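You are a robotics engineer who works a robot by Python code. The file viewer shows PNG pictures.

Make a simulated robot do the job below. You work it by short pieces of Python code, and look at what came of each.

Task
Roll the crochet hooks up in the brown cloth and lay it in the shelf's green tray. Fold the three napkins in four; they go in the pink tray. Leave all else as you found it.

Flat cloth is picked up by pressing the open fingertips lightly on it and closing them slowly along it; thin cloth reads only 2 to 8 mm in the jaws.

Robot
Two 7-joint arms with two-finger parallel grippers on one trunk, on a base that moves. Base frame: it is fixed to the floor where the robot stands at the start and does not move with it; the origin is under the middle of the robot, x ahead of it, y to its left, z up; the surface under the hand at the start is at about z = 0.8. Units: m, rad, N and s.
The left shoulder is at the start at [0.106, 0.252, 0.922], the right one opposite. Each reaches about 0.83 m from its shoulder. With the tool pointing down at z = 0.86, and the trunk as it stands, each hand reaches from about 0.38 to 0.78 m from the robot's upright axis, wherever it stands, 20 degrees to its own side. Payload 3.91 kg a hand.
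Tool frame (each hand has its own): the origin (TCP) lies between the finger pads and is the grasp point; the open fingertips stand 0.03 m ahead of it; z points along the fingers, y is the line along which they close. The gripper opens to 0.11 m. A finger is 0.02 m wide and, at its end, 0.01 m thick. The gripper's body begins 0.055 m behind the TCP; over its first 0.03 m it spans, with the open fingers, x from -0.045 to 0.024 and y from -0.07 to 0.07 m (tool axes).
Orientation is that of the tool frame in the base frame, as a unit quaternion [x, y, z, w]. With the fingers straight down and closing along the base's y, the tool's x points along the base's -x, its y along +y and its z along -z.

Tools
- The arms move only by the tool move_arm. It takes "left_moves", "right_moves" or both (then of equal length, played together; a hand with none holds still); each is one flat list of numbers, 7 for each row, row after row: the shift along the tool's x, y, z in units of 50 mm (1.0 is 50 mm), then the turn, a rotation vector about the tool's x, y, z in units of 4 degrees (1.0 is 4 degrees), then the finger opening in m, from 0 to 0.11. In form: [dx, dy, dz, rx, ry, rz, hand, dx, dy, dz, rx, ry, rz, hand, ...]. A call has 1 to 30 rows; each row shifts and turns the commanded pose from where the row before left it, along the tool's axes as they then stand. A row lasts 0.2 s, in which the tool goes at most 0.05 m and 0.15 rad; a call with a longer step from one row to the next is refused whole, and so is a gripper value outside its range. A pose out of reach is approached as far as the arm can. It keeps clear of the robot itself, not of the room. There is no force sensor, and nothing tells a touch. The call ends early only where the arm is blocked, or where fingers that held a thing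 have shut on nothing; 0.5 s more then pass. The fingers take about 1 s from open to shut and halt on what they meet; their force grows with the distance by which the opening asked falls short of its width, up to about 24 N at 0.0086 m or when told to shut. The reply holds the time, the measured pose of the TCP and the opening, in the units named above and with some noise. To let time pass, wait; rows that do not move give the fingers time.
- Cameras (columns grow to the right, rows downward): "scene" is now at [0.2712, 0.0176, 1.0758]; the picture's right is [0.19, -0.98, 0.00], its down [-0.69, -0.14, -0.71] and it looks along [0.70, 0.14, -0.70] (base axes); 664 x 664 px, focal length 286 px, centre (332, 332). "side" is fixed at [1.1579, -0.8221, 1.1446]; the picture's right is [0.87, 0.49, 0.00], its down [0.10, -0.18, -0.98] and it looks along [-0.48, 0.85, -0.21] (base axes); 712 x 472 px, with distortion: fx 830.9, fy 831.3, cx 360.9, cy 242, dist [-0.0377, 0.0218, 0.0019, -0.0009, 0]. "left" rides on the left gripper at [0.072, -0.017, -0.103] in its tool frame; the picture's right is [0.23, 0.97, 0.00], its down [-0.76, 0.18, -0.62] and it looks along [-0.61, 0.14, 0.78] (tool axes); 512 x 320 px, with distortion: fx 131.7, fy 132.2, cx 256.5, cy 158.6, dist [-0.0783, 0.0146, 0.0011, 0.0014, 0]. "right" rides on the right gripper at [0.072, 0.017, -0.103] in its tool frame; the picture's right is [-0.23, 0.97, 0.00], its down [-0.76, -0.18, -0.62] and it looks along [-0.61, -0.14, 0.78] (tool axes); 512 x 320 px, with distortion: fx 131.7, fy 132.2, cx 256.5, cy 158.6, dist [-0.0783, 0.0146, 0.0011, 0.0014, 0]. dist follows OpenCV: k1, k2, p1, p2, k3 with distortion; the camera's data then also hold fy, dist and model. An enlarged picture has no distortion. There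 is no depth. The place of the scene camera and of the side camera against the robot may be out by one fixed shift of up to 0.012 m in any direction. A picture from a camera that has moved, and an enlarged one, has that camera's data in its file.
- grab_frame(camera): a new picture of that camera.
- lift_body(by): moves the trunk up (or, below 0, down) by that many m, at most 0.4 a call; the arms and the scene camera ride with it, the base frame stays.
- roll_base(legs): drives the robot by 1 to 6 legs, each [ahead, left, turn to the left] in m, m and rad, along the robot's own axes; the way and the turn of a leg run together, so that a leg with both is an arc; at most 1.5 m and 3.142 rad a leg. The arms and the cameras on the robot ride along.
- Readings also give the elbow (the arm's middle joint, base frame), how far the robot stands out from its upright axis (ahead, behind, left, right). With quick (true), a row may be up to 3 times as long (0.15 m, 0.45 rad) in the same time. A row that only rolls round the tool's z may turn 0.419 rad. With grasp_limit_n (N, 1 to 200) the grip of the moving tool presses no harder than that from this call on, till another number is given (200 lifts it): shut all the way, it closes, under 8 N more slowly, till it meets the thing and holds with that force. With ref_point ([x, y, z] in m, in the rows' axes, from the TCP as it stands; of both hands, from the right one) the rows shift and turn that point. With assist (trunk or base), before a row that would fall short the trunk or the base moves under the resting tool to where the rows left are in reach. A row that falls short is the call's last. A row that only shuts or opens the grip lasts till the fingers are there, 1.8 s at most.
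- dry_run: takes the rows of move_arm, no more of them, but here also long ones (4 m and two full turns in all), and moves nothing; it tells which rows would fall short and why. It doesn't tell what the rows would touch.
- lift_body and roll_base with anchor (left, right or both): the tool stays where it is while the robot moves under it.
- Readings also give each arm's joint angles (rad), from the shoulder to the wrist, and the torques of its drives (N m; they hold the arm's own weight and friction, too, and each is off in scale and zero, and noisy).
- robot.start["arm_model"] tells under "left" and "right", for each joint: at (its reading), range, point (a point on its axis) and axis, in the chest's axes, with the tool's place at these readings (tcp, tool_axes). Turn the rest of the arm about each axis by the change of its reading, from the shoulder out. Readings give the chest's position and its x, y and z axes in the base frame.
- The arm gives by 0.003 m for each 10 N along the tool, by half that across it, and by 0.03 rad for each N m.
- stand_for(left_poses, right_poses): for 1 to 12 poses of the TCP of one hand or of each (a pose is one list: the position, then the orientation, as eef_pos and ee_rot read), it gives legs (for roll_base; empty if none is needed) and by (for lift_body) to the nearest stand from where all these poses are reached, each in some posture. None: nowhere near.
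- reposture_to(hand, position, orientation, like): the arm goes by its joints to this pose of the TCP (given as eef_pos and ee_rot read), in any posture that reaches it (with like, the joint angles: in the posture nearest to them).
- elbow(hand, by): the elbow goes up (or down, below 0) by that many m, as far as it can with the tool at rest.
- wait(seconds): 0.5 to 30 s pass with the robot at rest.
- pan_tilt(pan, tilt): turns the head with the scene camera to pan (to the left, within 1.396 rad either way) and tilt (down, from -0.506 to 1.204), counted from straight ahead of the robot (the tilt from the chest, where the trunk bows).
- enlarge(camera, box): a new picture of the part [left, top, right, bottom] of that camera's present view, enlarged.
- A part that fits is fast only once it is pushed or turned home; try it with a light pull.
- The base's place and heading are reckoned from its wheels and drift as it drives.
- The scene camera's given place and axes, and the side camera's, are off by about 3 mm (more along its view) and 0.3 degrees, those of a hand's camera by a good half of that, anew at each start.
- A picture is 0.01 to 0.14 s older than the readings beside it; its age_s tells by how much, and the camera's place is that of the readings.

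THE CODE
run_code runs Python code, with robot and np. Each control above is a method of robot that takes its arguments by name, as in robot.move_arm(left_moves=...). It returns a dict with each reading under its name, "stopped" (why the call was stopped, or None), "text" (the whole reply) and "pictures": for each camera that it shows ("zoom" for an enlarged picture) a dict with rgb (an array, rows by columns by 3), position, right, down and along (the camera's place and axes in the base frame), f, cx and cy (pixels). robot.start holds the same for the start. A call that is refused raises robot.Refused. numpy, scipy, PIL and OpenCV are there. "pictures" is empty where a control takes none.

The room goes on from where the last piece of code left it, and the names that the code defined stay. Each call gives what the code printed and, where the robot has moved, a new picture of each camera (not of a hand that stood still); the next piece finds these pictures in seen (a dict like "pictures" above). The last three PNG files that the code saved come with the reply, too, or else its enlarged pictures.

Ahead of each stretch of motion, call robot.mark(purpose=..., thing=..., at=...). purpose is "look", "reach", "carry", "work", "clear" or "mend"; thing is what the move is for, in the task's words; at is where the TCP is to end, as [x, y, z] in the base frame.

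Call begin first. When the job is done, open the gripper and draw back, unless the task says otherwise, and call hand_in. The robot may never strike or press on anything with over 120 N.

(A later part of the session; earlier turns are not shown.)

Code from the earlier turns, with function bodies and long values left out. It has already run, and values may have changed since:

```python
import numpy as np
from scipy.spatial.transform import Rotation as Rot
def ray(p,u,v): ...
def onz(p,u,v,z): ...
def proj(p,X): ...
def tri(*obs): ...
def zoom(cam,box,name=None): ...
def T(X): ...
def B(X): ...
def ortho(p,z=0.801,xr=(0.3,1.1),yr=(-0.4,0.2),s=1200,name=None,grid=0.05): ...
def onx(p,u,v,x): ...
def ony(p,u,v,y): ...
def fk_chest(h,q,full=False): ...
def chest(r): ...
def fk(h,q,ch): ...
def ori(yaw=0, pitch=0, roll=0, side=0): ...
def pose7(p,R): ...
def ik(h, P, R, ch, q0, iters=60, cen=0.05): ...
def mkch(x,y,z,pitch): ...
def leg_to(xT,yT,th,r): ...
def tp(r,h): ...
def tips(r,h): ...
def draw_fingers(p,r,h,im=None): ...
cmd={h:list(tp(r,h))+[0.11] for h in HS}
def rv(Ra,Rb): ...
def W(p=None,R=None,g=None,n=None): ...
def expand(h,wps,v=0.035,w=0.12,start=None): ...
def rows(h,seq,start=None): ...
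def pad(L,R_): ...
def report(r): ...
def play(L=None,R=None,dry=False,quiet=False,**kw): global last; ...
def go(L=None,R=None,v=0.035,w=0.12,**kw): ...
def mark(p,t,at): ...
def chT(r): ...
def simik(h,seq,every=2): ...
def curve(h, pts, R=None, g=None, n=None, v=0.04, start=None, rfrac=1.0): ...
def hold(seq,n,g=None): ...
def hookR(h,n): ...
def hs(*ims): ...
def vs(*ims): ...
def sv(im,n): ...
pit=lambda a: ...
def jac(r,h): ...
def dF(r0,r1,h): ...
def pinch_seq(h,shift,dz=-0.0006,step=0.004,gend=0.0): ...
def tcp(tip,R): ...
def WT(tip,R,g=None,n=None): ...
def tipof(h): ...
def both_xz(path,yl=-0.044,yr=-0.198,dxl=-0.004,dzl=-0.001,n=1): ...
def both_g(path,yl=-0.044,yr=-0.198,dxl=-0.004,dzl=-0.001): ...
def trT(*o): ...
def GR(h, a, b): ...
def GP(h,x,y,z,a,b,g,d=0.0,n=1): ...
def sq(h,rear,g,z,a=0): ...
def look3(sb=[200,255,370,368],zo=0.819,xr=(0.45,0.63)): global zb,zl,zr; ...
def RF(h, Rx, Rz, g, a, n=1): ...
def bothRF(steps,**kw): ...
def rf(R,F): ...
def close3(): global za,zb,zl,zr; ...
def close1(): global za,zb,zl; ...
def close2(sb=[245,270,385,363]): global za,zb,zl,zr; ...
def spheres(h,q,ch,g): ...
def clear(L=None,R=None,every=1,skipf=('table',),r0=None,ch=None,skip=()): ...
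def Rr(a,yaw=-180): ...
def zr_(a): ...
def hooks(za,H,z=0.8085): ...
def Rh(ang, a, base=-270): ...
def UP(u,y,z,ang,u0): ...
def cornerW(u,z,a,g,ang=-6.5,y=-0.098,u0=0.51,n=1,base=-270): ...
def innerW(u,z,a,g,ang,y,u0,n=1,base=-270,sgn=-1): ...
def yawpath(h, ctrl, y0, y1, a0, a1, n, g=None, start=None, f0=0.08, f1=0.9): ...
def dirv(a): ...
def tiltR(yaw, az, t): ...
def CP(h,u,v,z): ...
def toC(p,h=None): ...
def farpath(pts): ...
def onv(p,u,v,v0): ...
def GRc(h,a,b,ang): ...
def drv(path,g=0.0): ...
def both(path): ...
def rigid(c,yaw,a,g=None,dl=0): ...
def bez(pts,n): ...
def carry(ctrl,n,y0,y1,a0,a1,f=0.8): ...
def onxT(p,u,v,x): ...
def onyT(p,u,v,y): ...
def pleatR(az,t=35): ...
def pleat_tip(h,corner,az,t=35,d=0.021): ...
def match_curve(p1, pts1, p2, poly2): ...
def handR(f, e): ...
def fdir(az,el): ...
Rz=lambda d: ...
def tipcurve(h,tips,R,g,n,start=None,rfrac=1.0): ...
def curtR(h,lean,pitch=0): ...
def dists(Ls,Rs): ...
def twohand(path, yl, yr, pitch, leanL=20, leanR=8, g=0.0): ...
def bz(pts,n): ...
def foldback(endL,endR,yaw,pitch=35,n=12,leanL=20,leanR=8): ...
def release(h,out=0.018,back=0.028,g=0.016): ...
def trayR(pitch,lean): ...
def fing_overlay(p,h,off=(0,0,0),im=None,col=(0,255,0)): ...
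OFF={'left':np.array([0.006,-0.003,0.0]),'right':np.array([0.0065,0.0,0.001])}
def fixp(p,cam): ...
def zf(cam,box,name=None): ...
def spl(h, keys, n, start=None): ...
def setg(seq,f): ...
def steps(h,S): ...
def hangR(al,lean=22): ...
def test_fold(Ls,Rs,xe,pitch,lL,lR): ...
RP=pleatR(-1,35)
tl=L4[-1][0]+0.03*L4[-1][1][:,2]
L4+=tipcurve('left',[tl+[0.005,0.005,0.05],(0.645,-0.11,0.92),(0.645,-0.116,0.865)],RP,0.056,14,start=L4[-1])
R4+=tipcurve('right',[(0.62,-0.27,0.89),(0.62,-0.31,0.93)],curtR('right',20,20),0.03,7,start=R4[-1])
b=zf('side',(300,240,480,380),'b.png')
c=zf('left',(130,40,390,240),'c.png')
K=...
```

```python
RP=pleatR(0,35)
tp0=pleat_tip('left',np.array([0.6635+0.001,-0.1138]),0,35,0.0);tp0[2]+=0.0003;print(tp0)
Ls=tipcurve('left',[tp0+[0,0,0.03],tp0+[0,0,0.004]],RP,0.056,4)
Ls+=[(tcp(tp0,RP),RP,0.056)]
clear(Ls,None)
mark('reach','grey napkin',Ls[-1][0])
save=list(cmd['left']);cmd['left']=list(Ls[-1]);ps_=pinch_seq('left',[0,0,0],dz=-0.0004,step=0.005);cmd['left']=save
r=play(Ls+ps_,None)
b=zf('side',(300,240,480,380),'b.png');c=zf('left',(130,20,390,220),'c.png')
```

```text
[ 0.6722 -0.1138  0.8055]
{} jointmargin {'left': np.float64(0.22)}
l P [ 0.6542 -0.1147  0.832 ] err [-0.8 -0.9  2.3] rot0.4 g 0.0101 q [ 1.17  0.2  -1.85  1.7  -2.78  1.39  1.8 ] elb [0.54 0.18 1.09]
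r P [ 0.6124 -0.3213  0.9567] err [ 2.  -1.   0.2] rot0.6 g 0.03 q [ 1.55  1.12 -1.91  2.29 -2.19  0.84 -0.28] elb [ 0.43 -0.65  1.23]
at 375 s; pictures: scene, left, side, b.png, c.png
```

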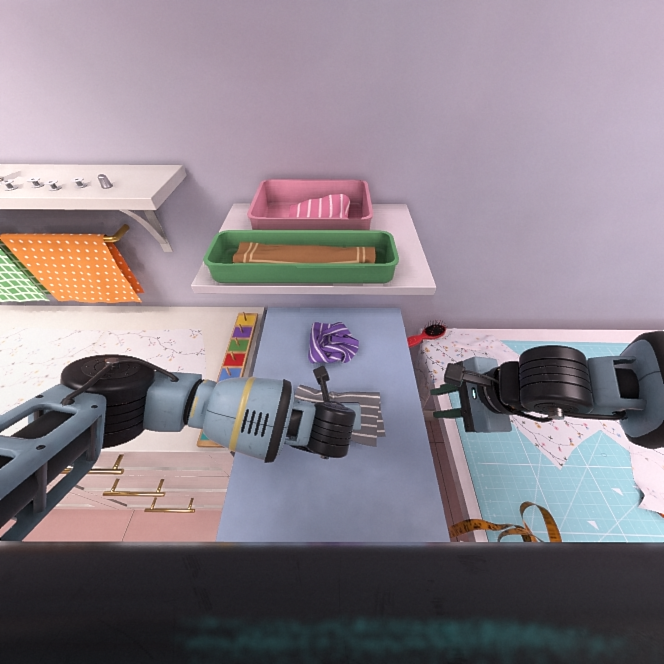

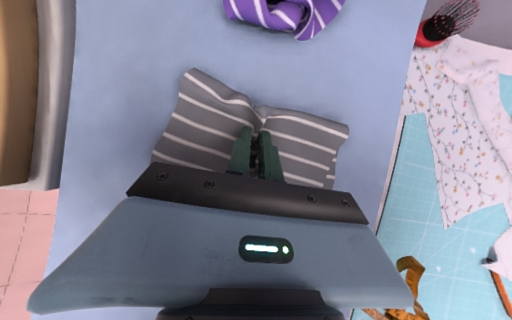

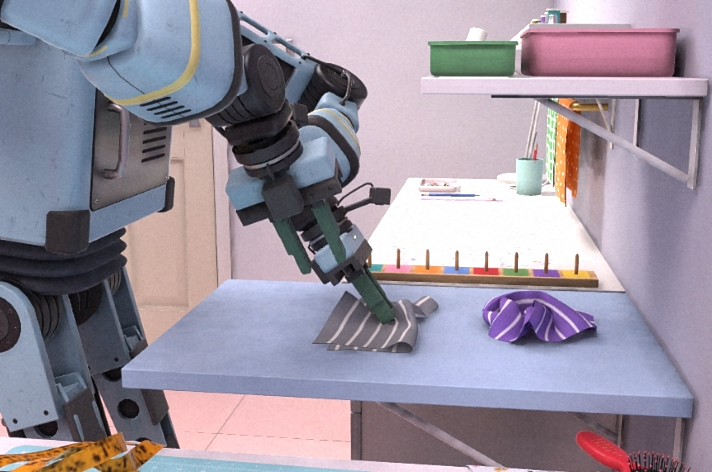

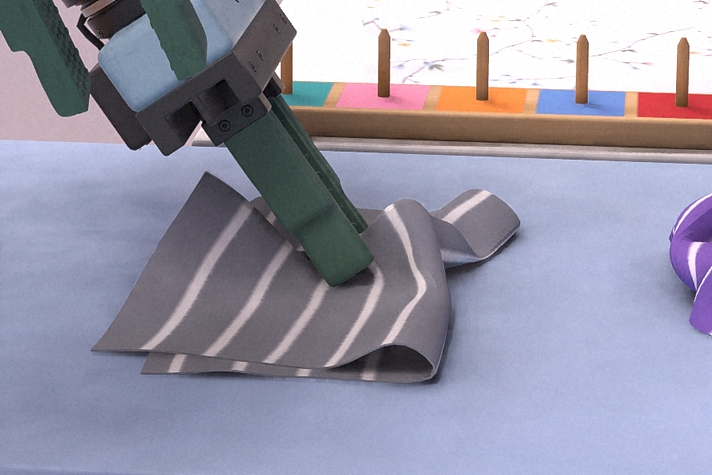

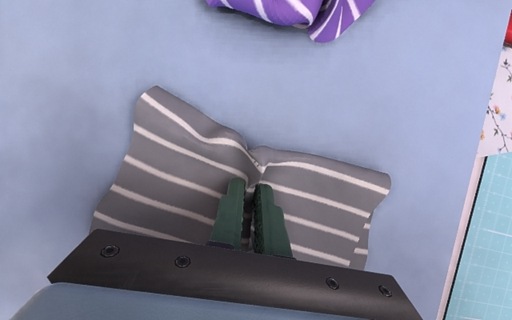

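```python
r=robot.wait(seconds=0.5);last=r;report(r)
b=zf('side',(300,260,450,365),'b.png');c=zf('left',(200,90,320,190),'c.png');e=zf('right',(170,0,330,110),'a.png')
```

```text
l P [ 0.6542 -0.1146  0.832 ] err [-0.8 -0.8  2.3] rot0.4 g 0.0101 q [ 1.17  0.2  -1.85  1.7  -2.78  1.39  1.8 ] elb [0.54 0.18 1.09]
r P [ 0.6124 -0.3213  0.9567] err [ 2.  -1.   0.2] rot0.6 g 0.03 q [ 1.55  1.12 -1.91  2.29 -2.19  0.84 -0.28] elb [ 0.43 -0.65  1.23]
at 376 s; pictures: scene, side, b.png, c.png, a.png
```

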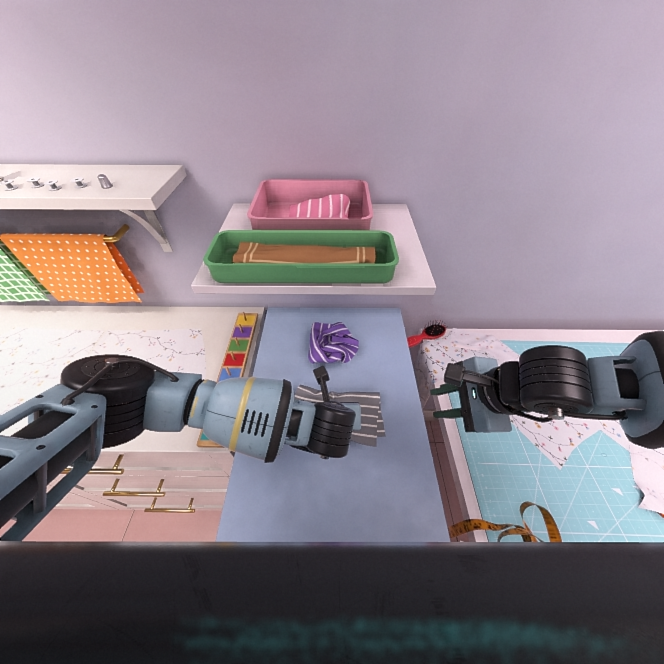

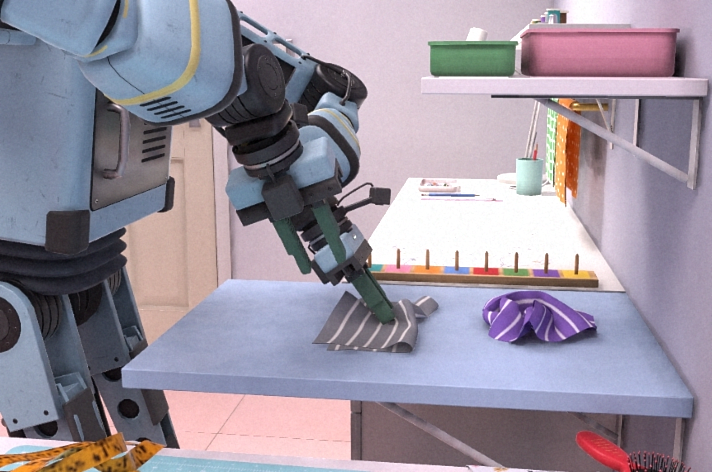

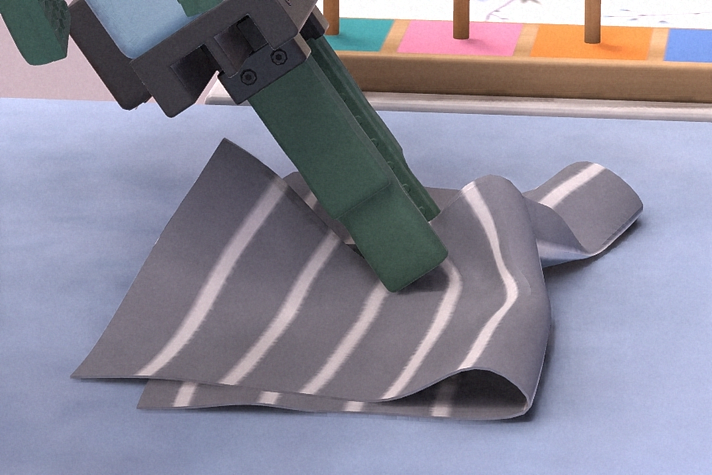

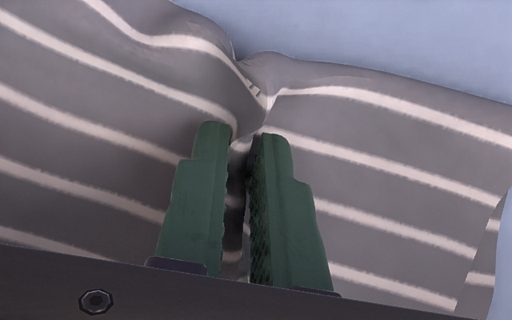

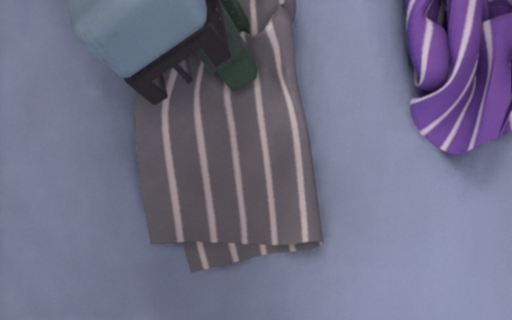

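```python
c=zf('left',(140,50,370,200));e=zf('right',(190,0,300,110));a=zf('scene',(270,370,400,470))
i1=ortho(c,0.805,(0.55,0.76),(-0.26,0.03),2200,None,0.02);i2=ortho(e,0.805,(0.55,0.76),(-0.26,0.03),2200,None,0.02);i3=ortho(a,0.805,(0.55,0.76),(-0.26,0.03),2200,None,0.02)
sv(vs(hs(i1,i2),i3),'a.png')
print('tent',onyT(b,224,139,-0.11),'tube top',onyT(b,490,176,-0.115),'dip',onyT(b,355,245,-0.114))
```

```text
tent [ 0.6071 -0.11    0.8446] tube top [ 0.6881 -0.115   0.8376] dip [ 0.6475 -0.114   0.8142]
at 376 s; pictures: a.png
```

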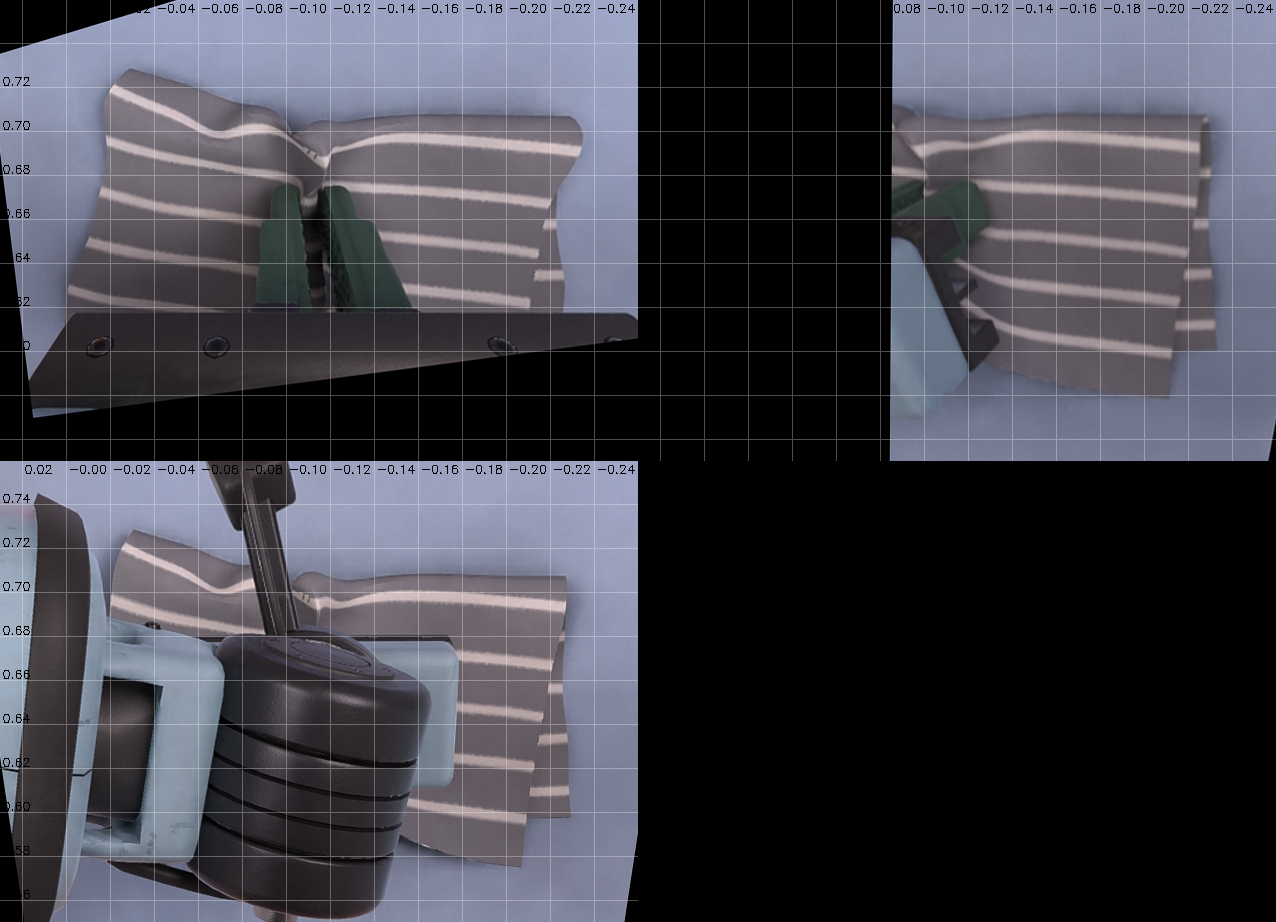

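```python
mark('mend','grey napkin',cmd['left'][0])
P,R_,g=cmd['left']
seq=[(P+[0,0,0.0001*i],R_,g_) for i,g_ in enumerate([0.016,0.022,0.028,0.034,0.04,0.045])]
r=play(seq,None)
b=zf('side',(300,260,450,365),'b.png');c=zf('left',(140,50,370,200));e=zf('right',(190,0,300,110))
i1=ortho(c,0.805,(0.55,0.76),(-0.26,0.03),2200,None,0.02);i2=ortho(e,0.805,(0.55,0.76),(-0.26,0.03),2200,None,0.02)
sv(hs(i1,i2),'a.png')
```

```text
l P [ 0.6545 -0.1148  0.8321] err [-0.5 -1.   1.9] rot0.3 g 0.0451 q [ 1.17  0.2  -1.85  1.7  -2.78  1.39  1.79] elb [0.54 0.18 1.09]
r P [ 0.6124 -0.3213  0.9567] err [ 2.  -1.   0.2] rot0.6 g 0.03 q [ 1.55  1.12 -1.91  2.29 -2.19  0.84 -0.28] elb [ 0.43 -0.65  1.23]
at 377 s; pictures: scene, left, side, b.png, a.png
```

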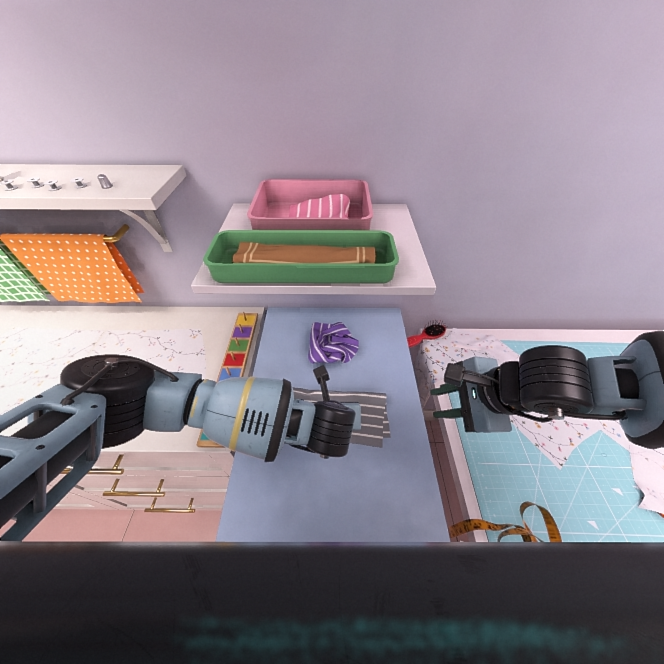

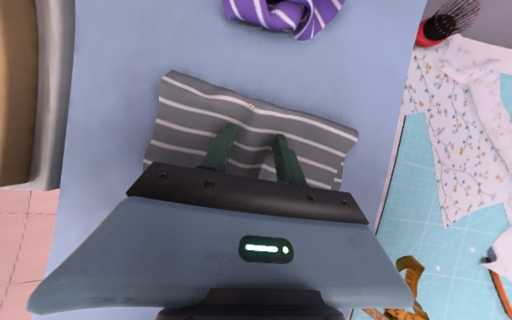

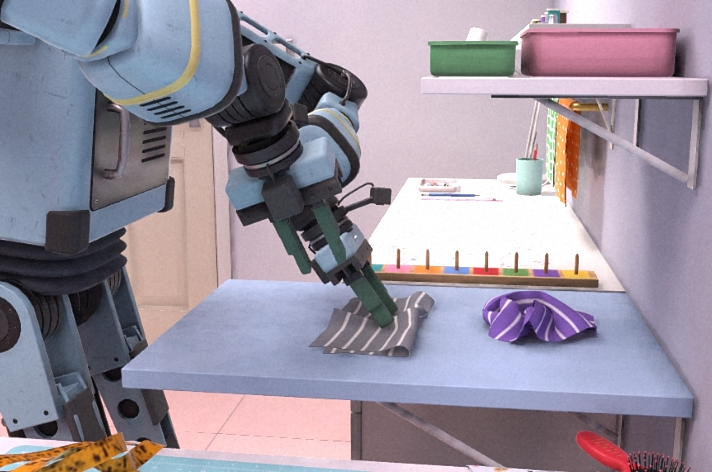

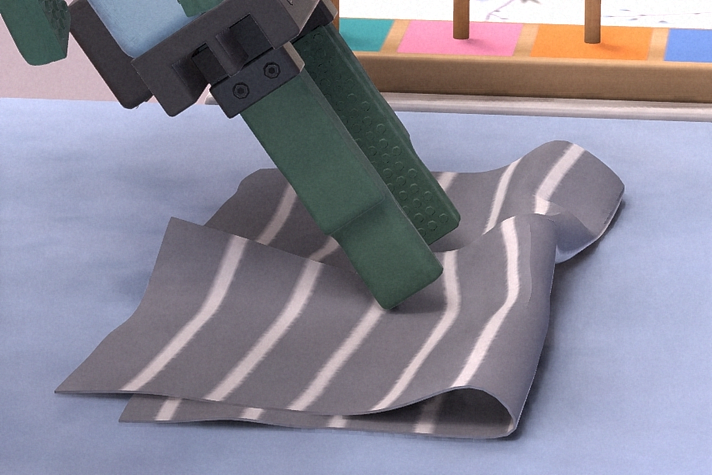

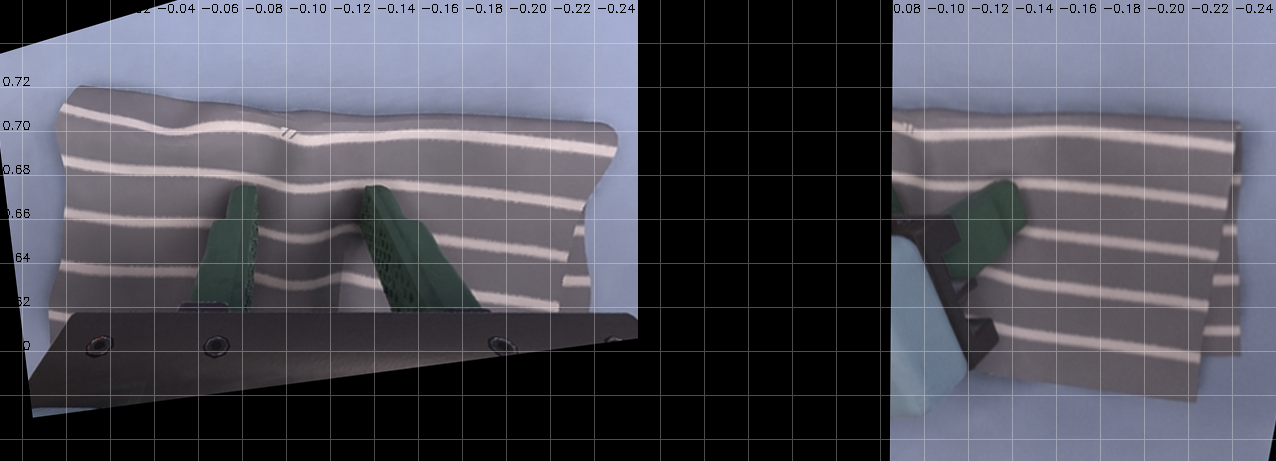

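```python
P,R_,g=cmd['left']
seq=[(P+[0,-0.0005*(i+1),0],R_,g_) for i,g_ in enumerate([0.051,0.057,0.063,0.068])]
r=play(seq,None)
b=zf('side',(300,260,450,365),'b.png');c=zf('left',(130,50,380,200));e=zf('right',(190,0,300,110))
i1=ortho(c,0.805,(0.55,0.76),(-0.26,0.03),2200,None,0.02);i2=ortho(e,0.805,(0.55,0.76),(-0.26,0.03),2200,None,0.02)
sv(hs(i1,i2),'a.png')
```

```text
l P [ 0.6543 -0.1166  0.8319] err [-0.7 -0.8  1.7] rot0.2 g 0.0675 q [ 1.17  0.19 -1.85  1.69 -2.77  1.4   1.79] elb [0.54 0.18 1.09]
r P [ 0.6125 -0.3212  0.9566] err [ 2.2 -1.   0.1] rot0.6 g 0.03 q [ 1.55  1.12 -1.91  2.29 -2.19  0.84 -0.28] elb [ 0.43 -0.65  1.23]
at 379 s; pictures: scene, left, side, b.png, a.png
```

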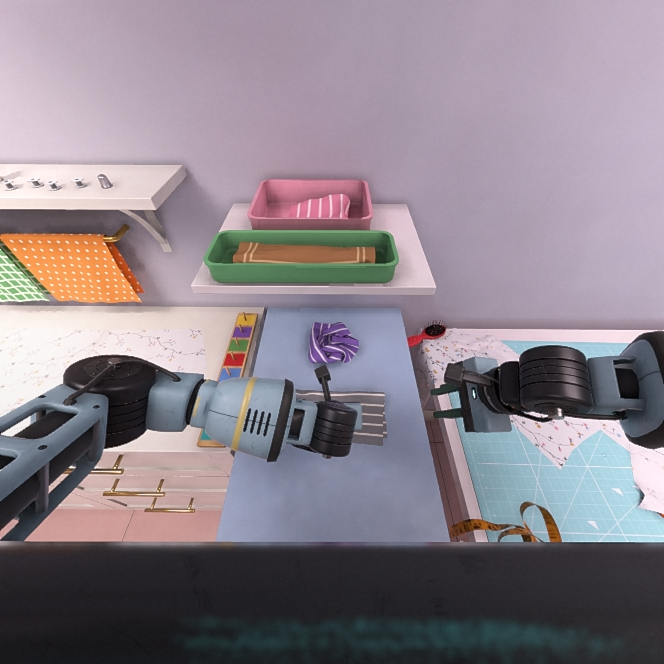

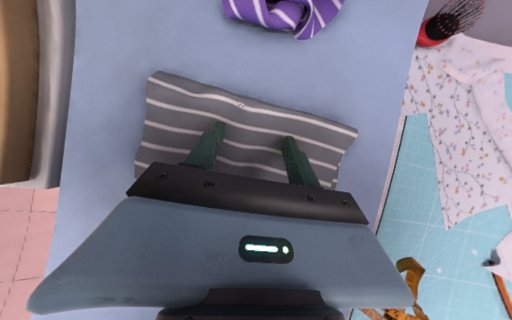

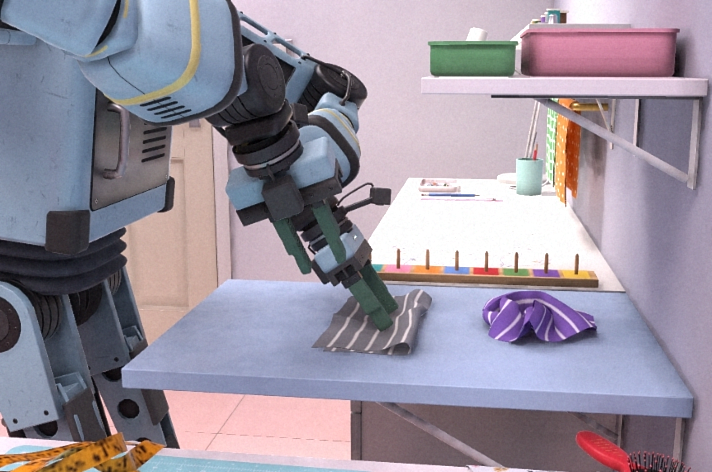

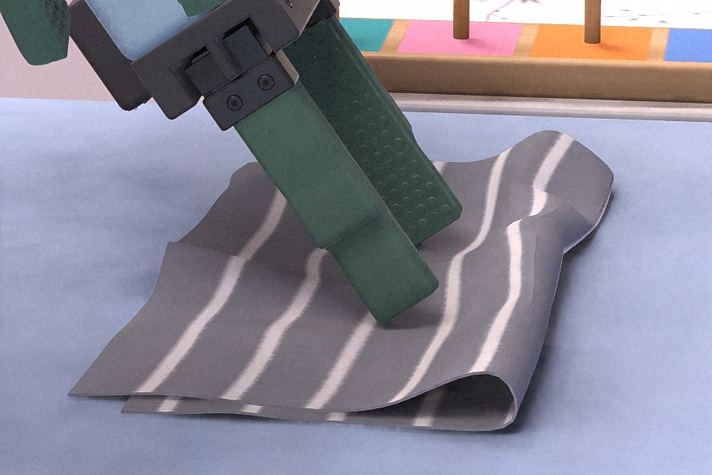

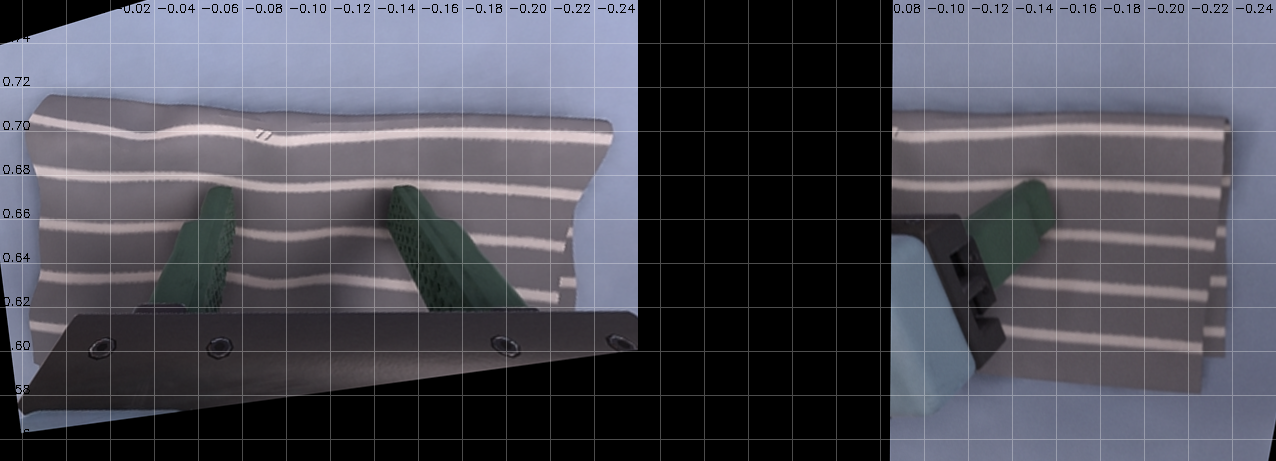

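```python
P,Rm=tp(last,'left');print('rot err table frame deg',np.degrees(cmd['left'][1]@rv(cmd['left'][1],Rm)),last['left_joint torques'])
b=zf('side',(355,285,425,335),'b.png')
im=fing_overlay(b,'left',OFF['left']);sv(im,'b.png')
c=zf('left',(195,110,315,185),'c.png')
```

```text
rot err table frame deg [ 0.1024 -0.0063  0.2063] [11.75, -1.95, 5.57, 2.48, 0.13, -0.04, -0.04]
at 379 s; pictures: b.png, c.png
```

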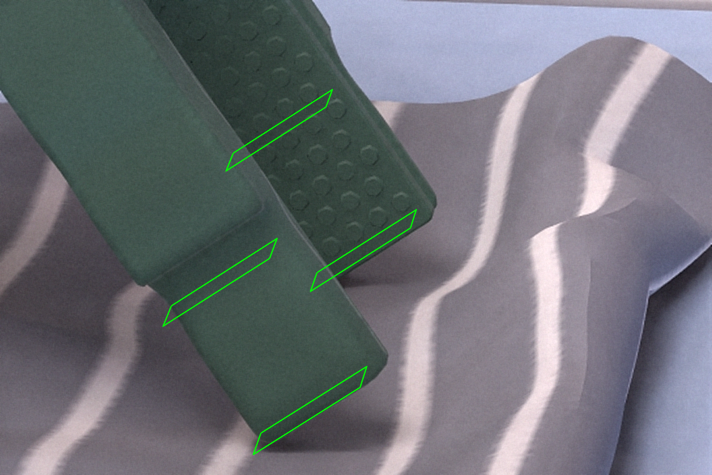

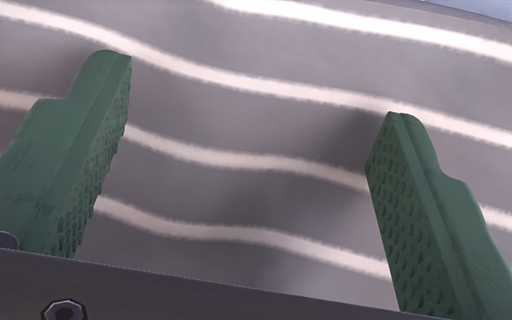

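```python
P,R_,g=cmd['left'];t=tipof('left')
R2=Rot.from_euler('x',0.2,degrees=True).as_matrix()@R_
t2=np.array([t[0]+0.012,-0.1145,0.8054])
seq=[(tcp(t+[0.001,0,0.007],R_),R_,0.068),(tcp(t2+[-0.003,0,0.009],R2),R2,0.068),(tcp(t2+[0,0,0.003],R2),R2,0.068),(tcp(t2,R2),R2,0.068)]
seq+=[(tcp(t2+[0,0,-0.00005*(i+1)],R2),R2,g_) for i,g_ in enumerate(np.linspace(0.064,0.036,8))]
mark('mend','grey napkin',seq[-1][0])
r=play(seq,None)
b=zf('side',(300,260,450,365),'b.png');c=zf('left',(130,50,380,200));e=zf('right',(190,0,300,110))
i1=ortho(c,0.805,(0.55,0.76),(-0.26,0.03),2200,None,0.02);i2=ortho(e,0.805,(0.55,0.76),(-0.26,0.03),2200,None,0.02)
sv(hs(i1,i2),'a.png')
```

```text
l P [ 0.6663 -0.1143  0.8318] err [-0.7  0.3  2.2] rot0.3 g 0.0353 q [ 1.17  0.2  -1.83  1.66 -2.76  1.37  1.77] elb [0.54 0.18 1.09]
r P [ 0.6123 -0.3211  0.9567] err [ 2.  -0.9  0.2] rot0.6 g 0.03 q [ 1.55  1.12 -1.91  2.29 -2.19  0.84 -0.28] elb [ 0.43 -0.65  1.23]
at 383 s; pictures: scene, left, side, b.png, a.png
```

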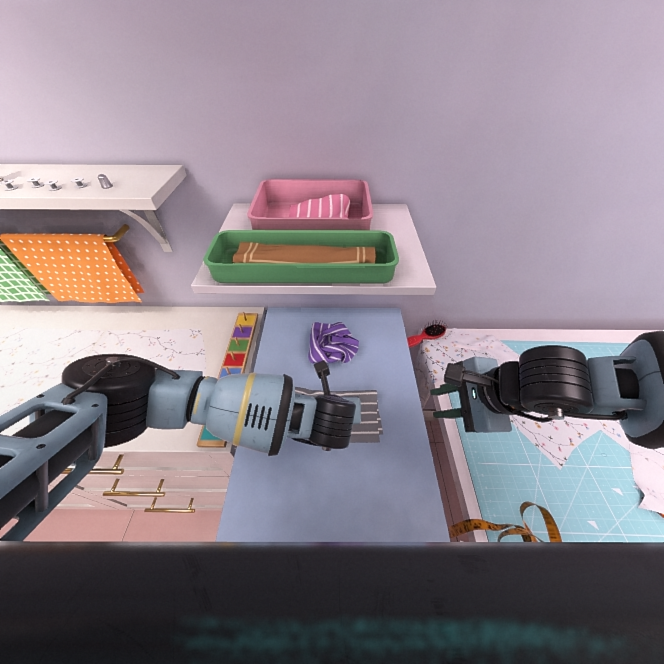

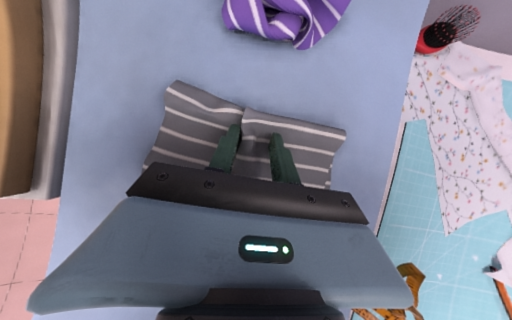

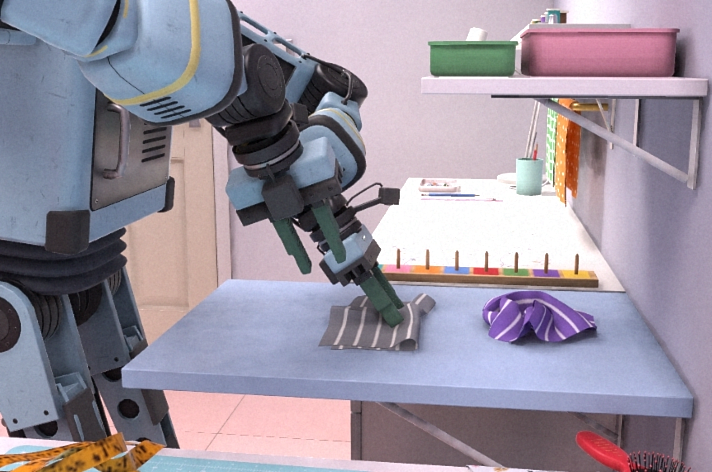

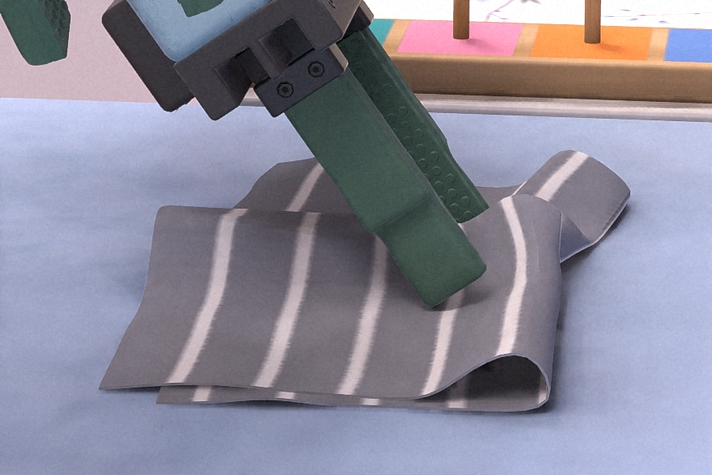

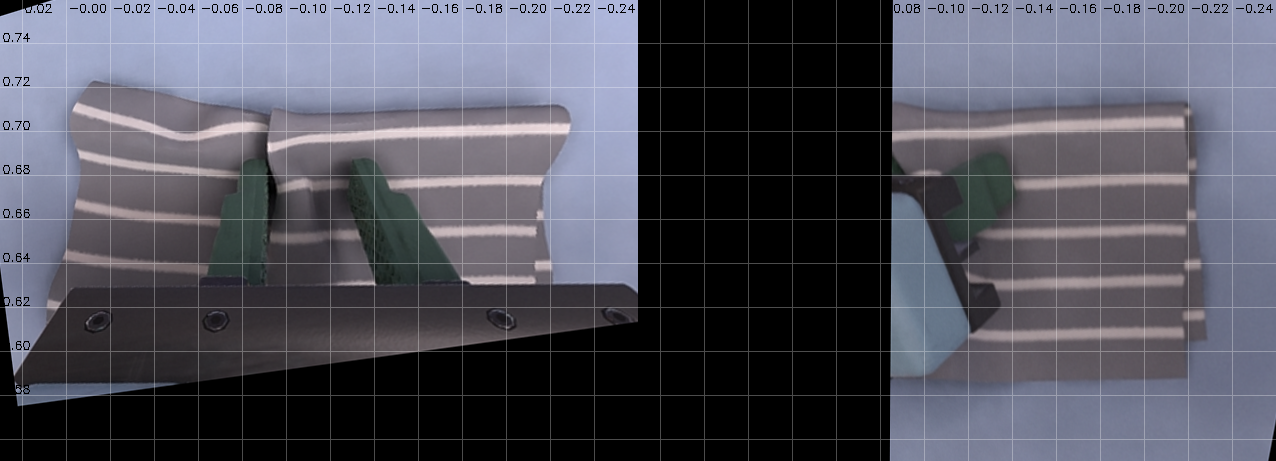

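```python
P,R_,g=cmd['left']
seq=[(P+[0,0,dz_],R_,g_) for dz_,g_ in [(0,0.031),(0.0001,0.026),(0.0003,0.021),(0.0006,0.016),(0.001,0.012),(0.0014,0.0),(0.0014,0.0)]]
mark('reach','grey napkin',seq[-1][0])
r=play(seq,None)
b=zf('side',(300,260,450,365),'b.png');c=zf('left',(130,50,380,200));e=zf('right',(190,0,300,110))
i1=ortho(c,0.805,(0.55,0.76),(-0.26,0.03),2200,None,0.02);i2=ortho(e,0.805,(0.55,0.76),(-0.26,0.03),2200,None,0.02)
sv(hs(i1,i2),'a.png')
```

```text
l P [ 0.6658 -0.1141  0.832 ] err [-1.2  0.4  1. ] rot0.2 g 0.0025 q [ 1.17  0.2  -1.83  1.66 -2.77  1.37  1.77] elb [0.54 0.18 1.09]
r P [ 0.6126 -0.3213  0.9566] err [ 2.3 -1.   0.1] rot0.6 g 0.03 q [ 1.55  1.12 -1.9   2.29 -2.19  0.84 -0.28] elb [ 0.43 -0.65  1.23]
at 386 s; pictures: scene, left, side, b.png, a.png
```

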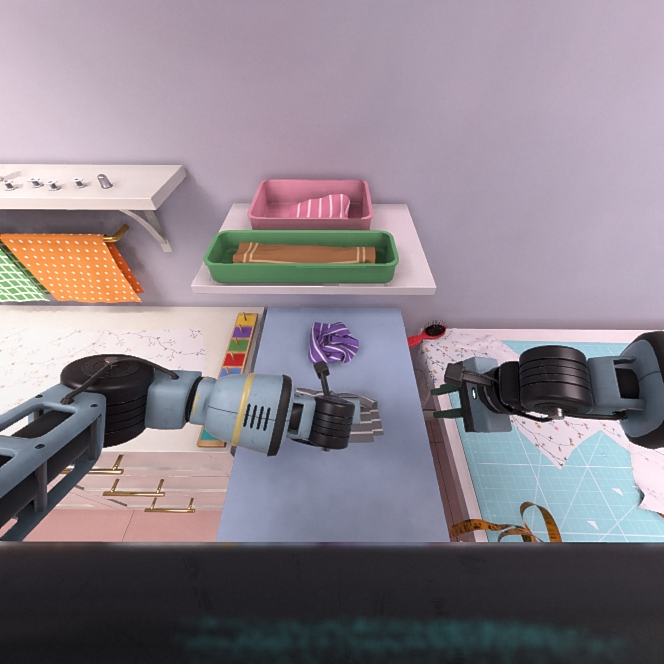

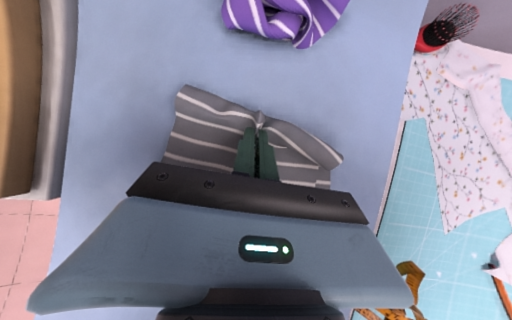

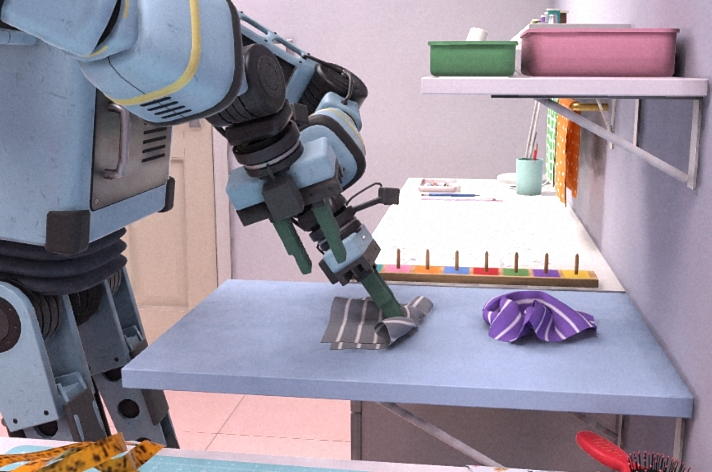

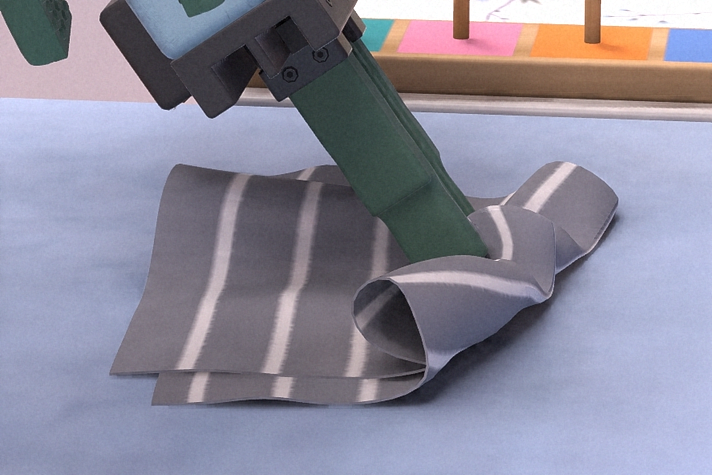

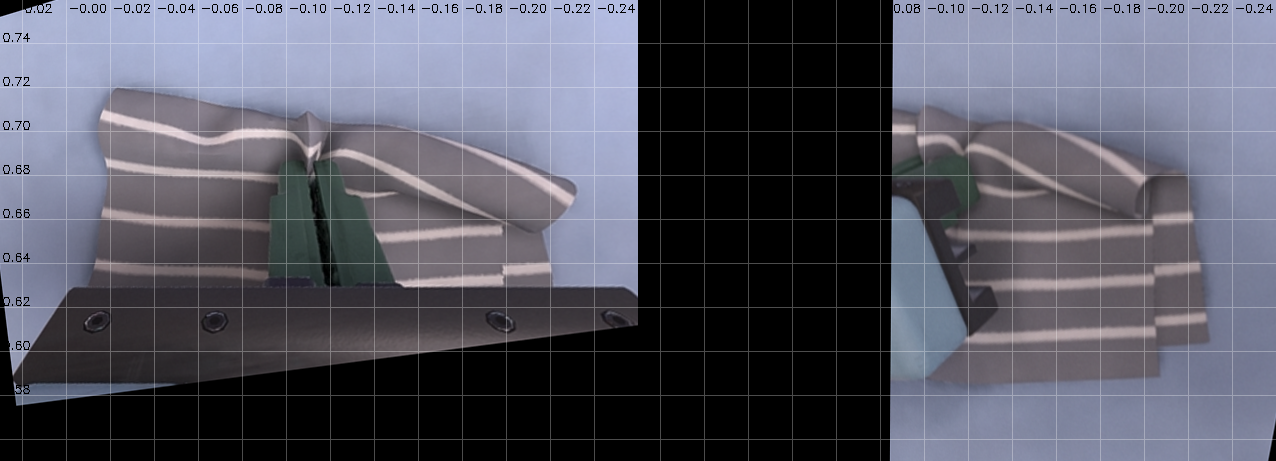

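```python
P,R_,g=cmd['left']
seq=[(P+[-0.002*i,0,dz_],R_,0.0) for i,dz_ in enumerate([0.006,0.016,0.03,0.045])]
mark('carry','grey napkin',seq[-1][0])
r=play(seq,None)
b=zf('side',(300,240,460,365),'b.png');c=zf('left',(130,50,380,200),'c.png');e=zf('right',(190,0,300,110),'a.png')
```

```text
l P [ 0.6602 -0.1144  0.8761] err [-0.8  0.2  0.1] rot0.2 g 0.0025 q [ 1.24  0.22 -1.8   1.78 -2.7   1.46  1.76] elb [0.55 0.18 1.11]
r P [ 0.6126 -0.3211  0.9566] err [ 2.2 -0.9  0.1] rot0.6 g 0.03 q [ 1.55  1.12 -1.91  2.29 -2.19  0.83 -0.28] elb [ 0.43 -0.65  1.23]
at 387 s; pictures: scene, left, side, b.png, c.png, a.png
```

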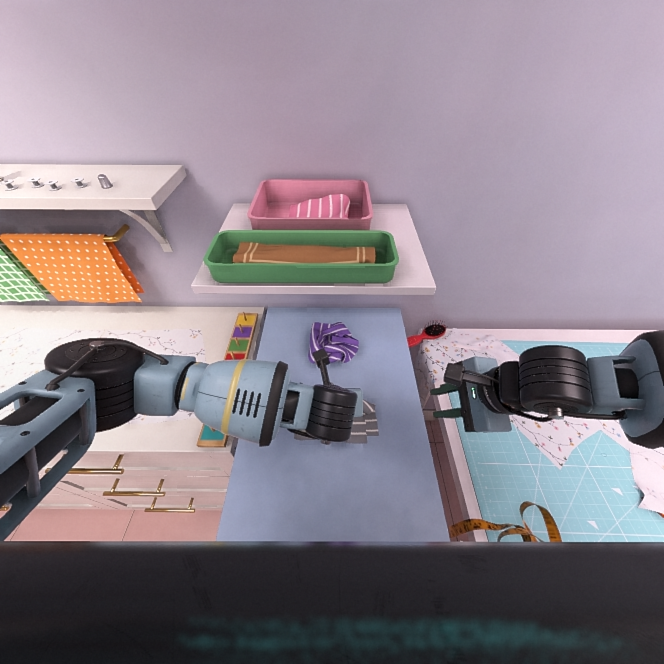

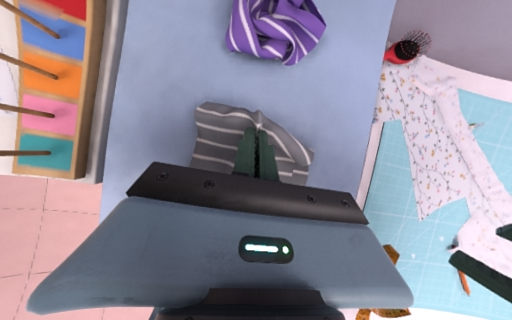

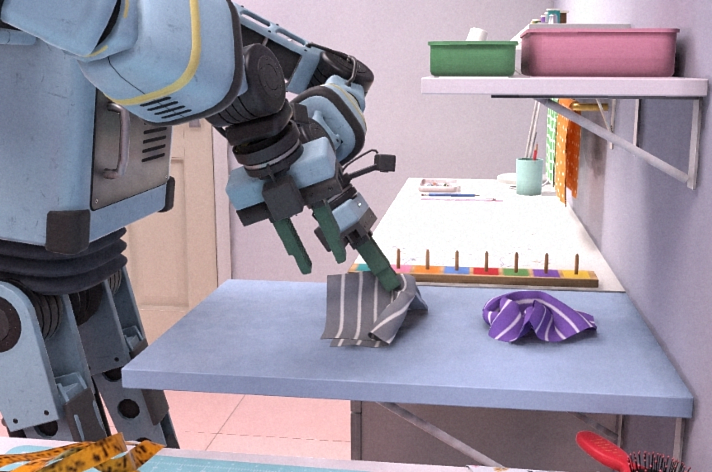

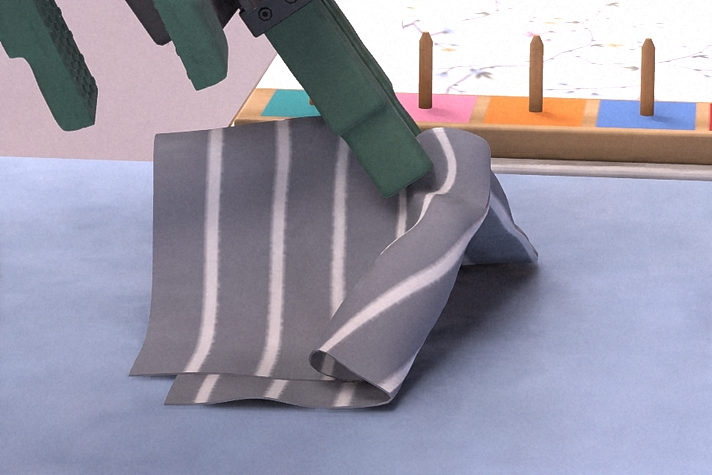

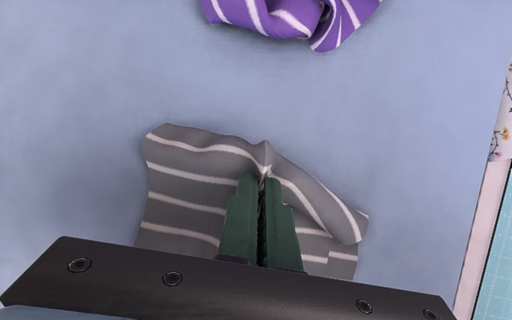

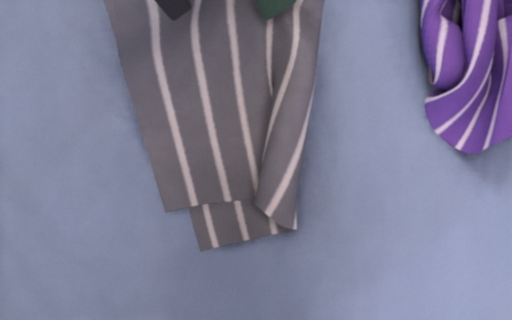

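```python
print('top near',T(onz(e,165,211,0.803)),'bottom near',T(onz(e,201,250,0.801)),'bottom far',T(onz(e,296,228,0.803)))
print('side: top',trT((b,129,375),(e,165,211)),'bottom',trT((b,164,405),(e,201,250)))
a=zf('scene',(280,385,390,465),'a.png')
```

```text
top near [ 0.586  -0.1916  0.803 ] bottom near [ 0.6034 -0.2177  0.801 ] bottom far [ 0.6771 -0.2135  0.803 ]
side: top (array([ 0.5861, -0.1913,  0.8021]), [0.0001, 0.0001]) bottom (array([ 0.6031, -0.2179,  0.8014]), [0.0002, 0.0002])
at 387 s; pictures: a.png
```

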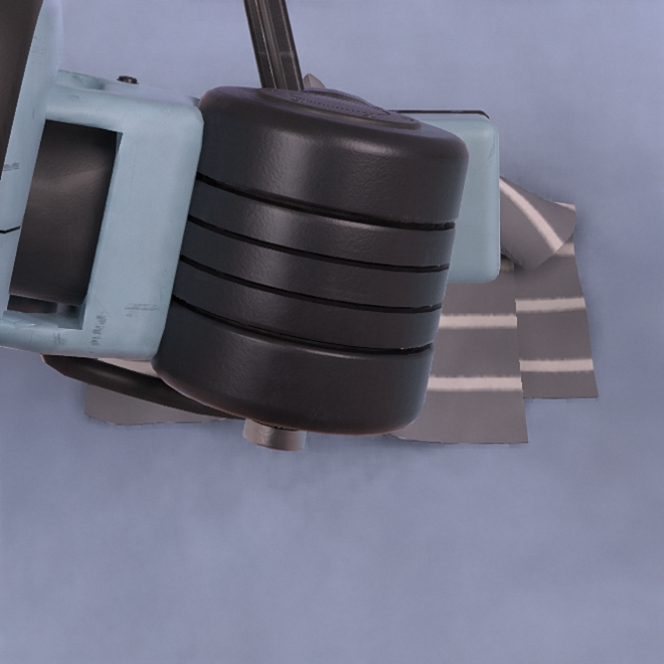

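```python
mark('mend','grey napkin',P)
seq=[(P+[-0.002*i,0,dz_],R_,0.0) for i,dz_ in [(2,0.03),(1,0.016),(0,0.006),(0,0.0)]]
seq+=[(P+[0,0,dz_-0.0014],R_,g_) for dz_,g_ in [(0.0012,0.014),(0.001,0.019),(0.0008,0.024),(0.0006,0.029),(0.0005,0.034),(0.0005,0.038)]]
r=play(seq,None)
def look2():
    global b,c,e
    b=zf('side',(300,260,450,365),'b.png');c=zf('left',(130,50,380,200));e=zf('right',(190,0,300,110))
    i1=ortho(c,0.805,(0.55,0.76),(-0.26,0.03),2200,None,0.02);i2=ortho(e,0.805,(0.55,0.76),(-0.26,0.03),2200,None,0.02)
    sv(hs(i1,i2),'a.png')
look2()
```

```text
l P [ 0.6656 -0.1148  0.8317] err [-1.4 -0.2  1.6] rot0.3 g 0.0378 q [ 1.17  0.2  -1.83  1.66 -2.76  1.36  1.76] elb [0.54 0.18 1.09]
r P [ 0.6124 -0.3213  0.9565] err [ 2. -1.  0.] rot0.6 g 0.03 q [ 1.55  1.12 -1.91  2.28 -2.19  0.83 -0.28] elb [ 0.43 -0.65  1.23]
at 390 s; pictures: scene, left, side, b.png, a.png
```

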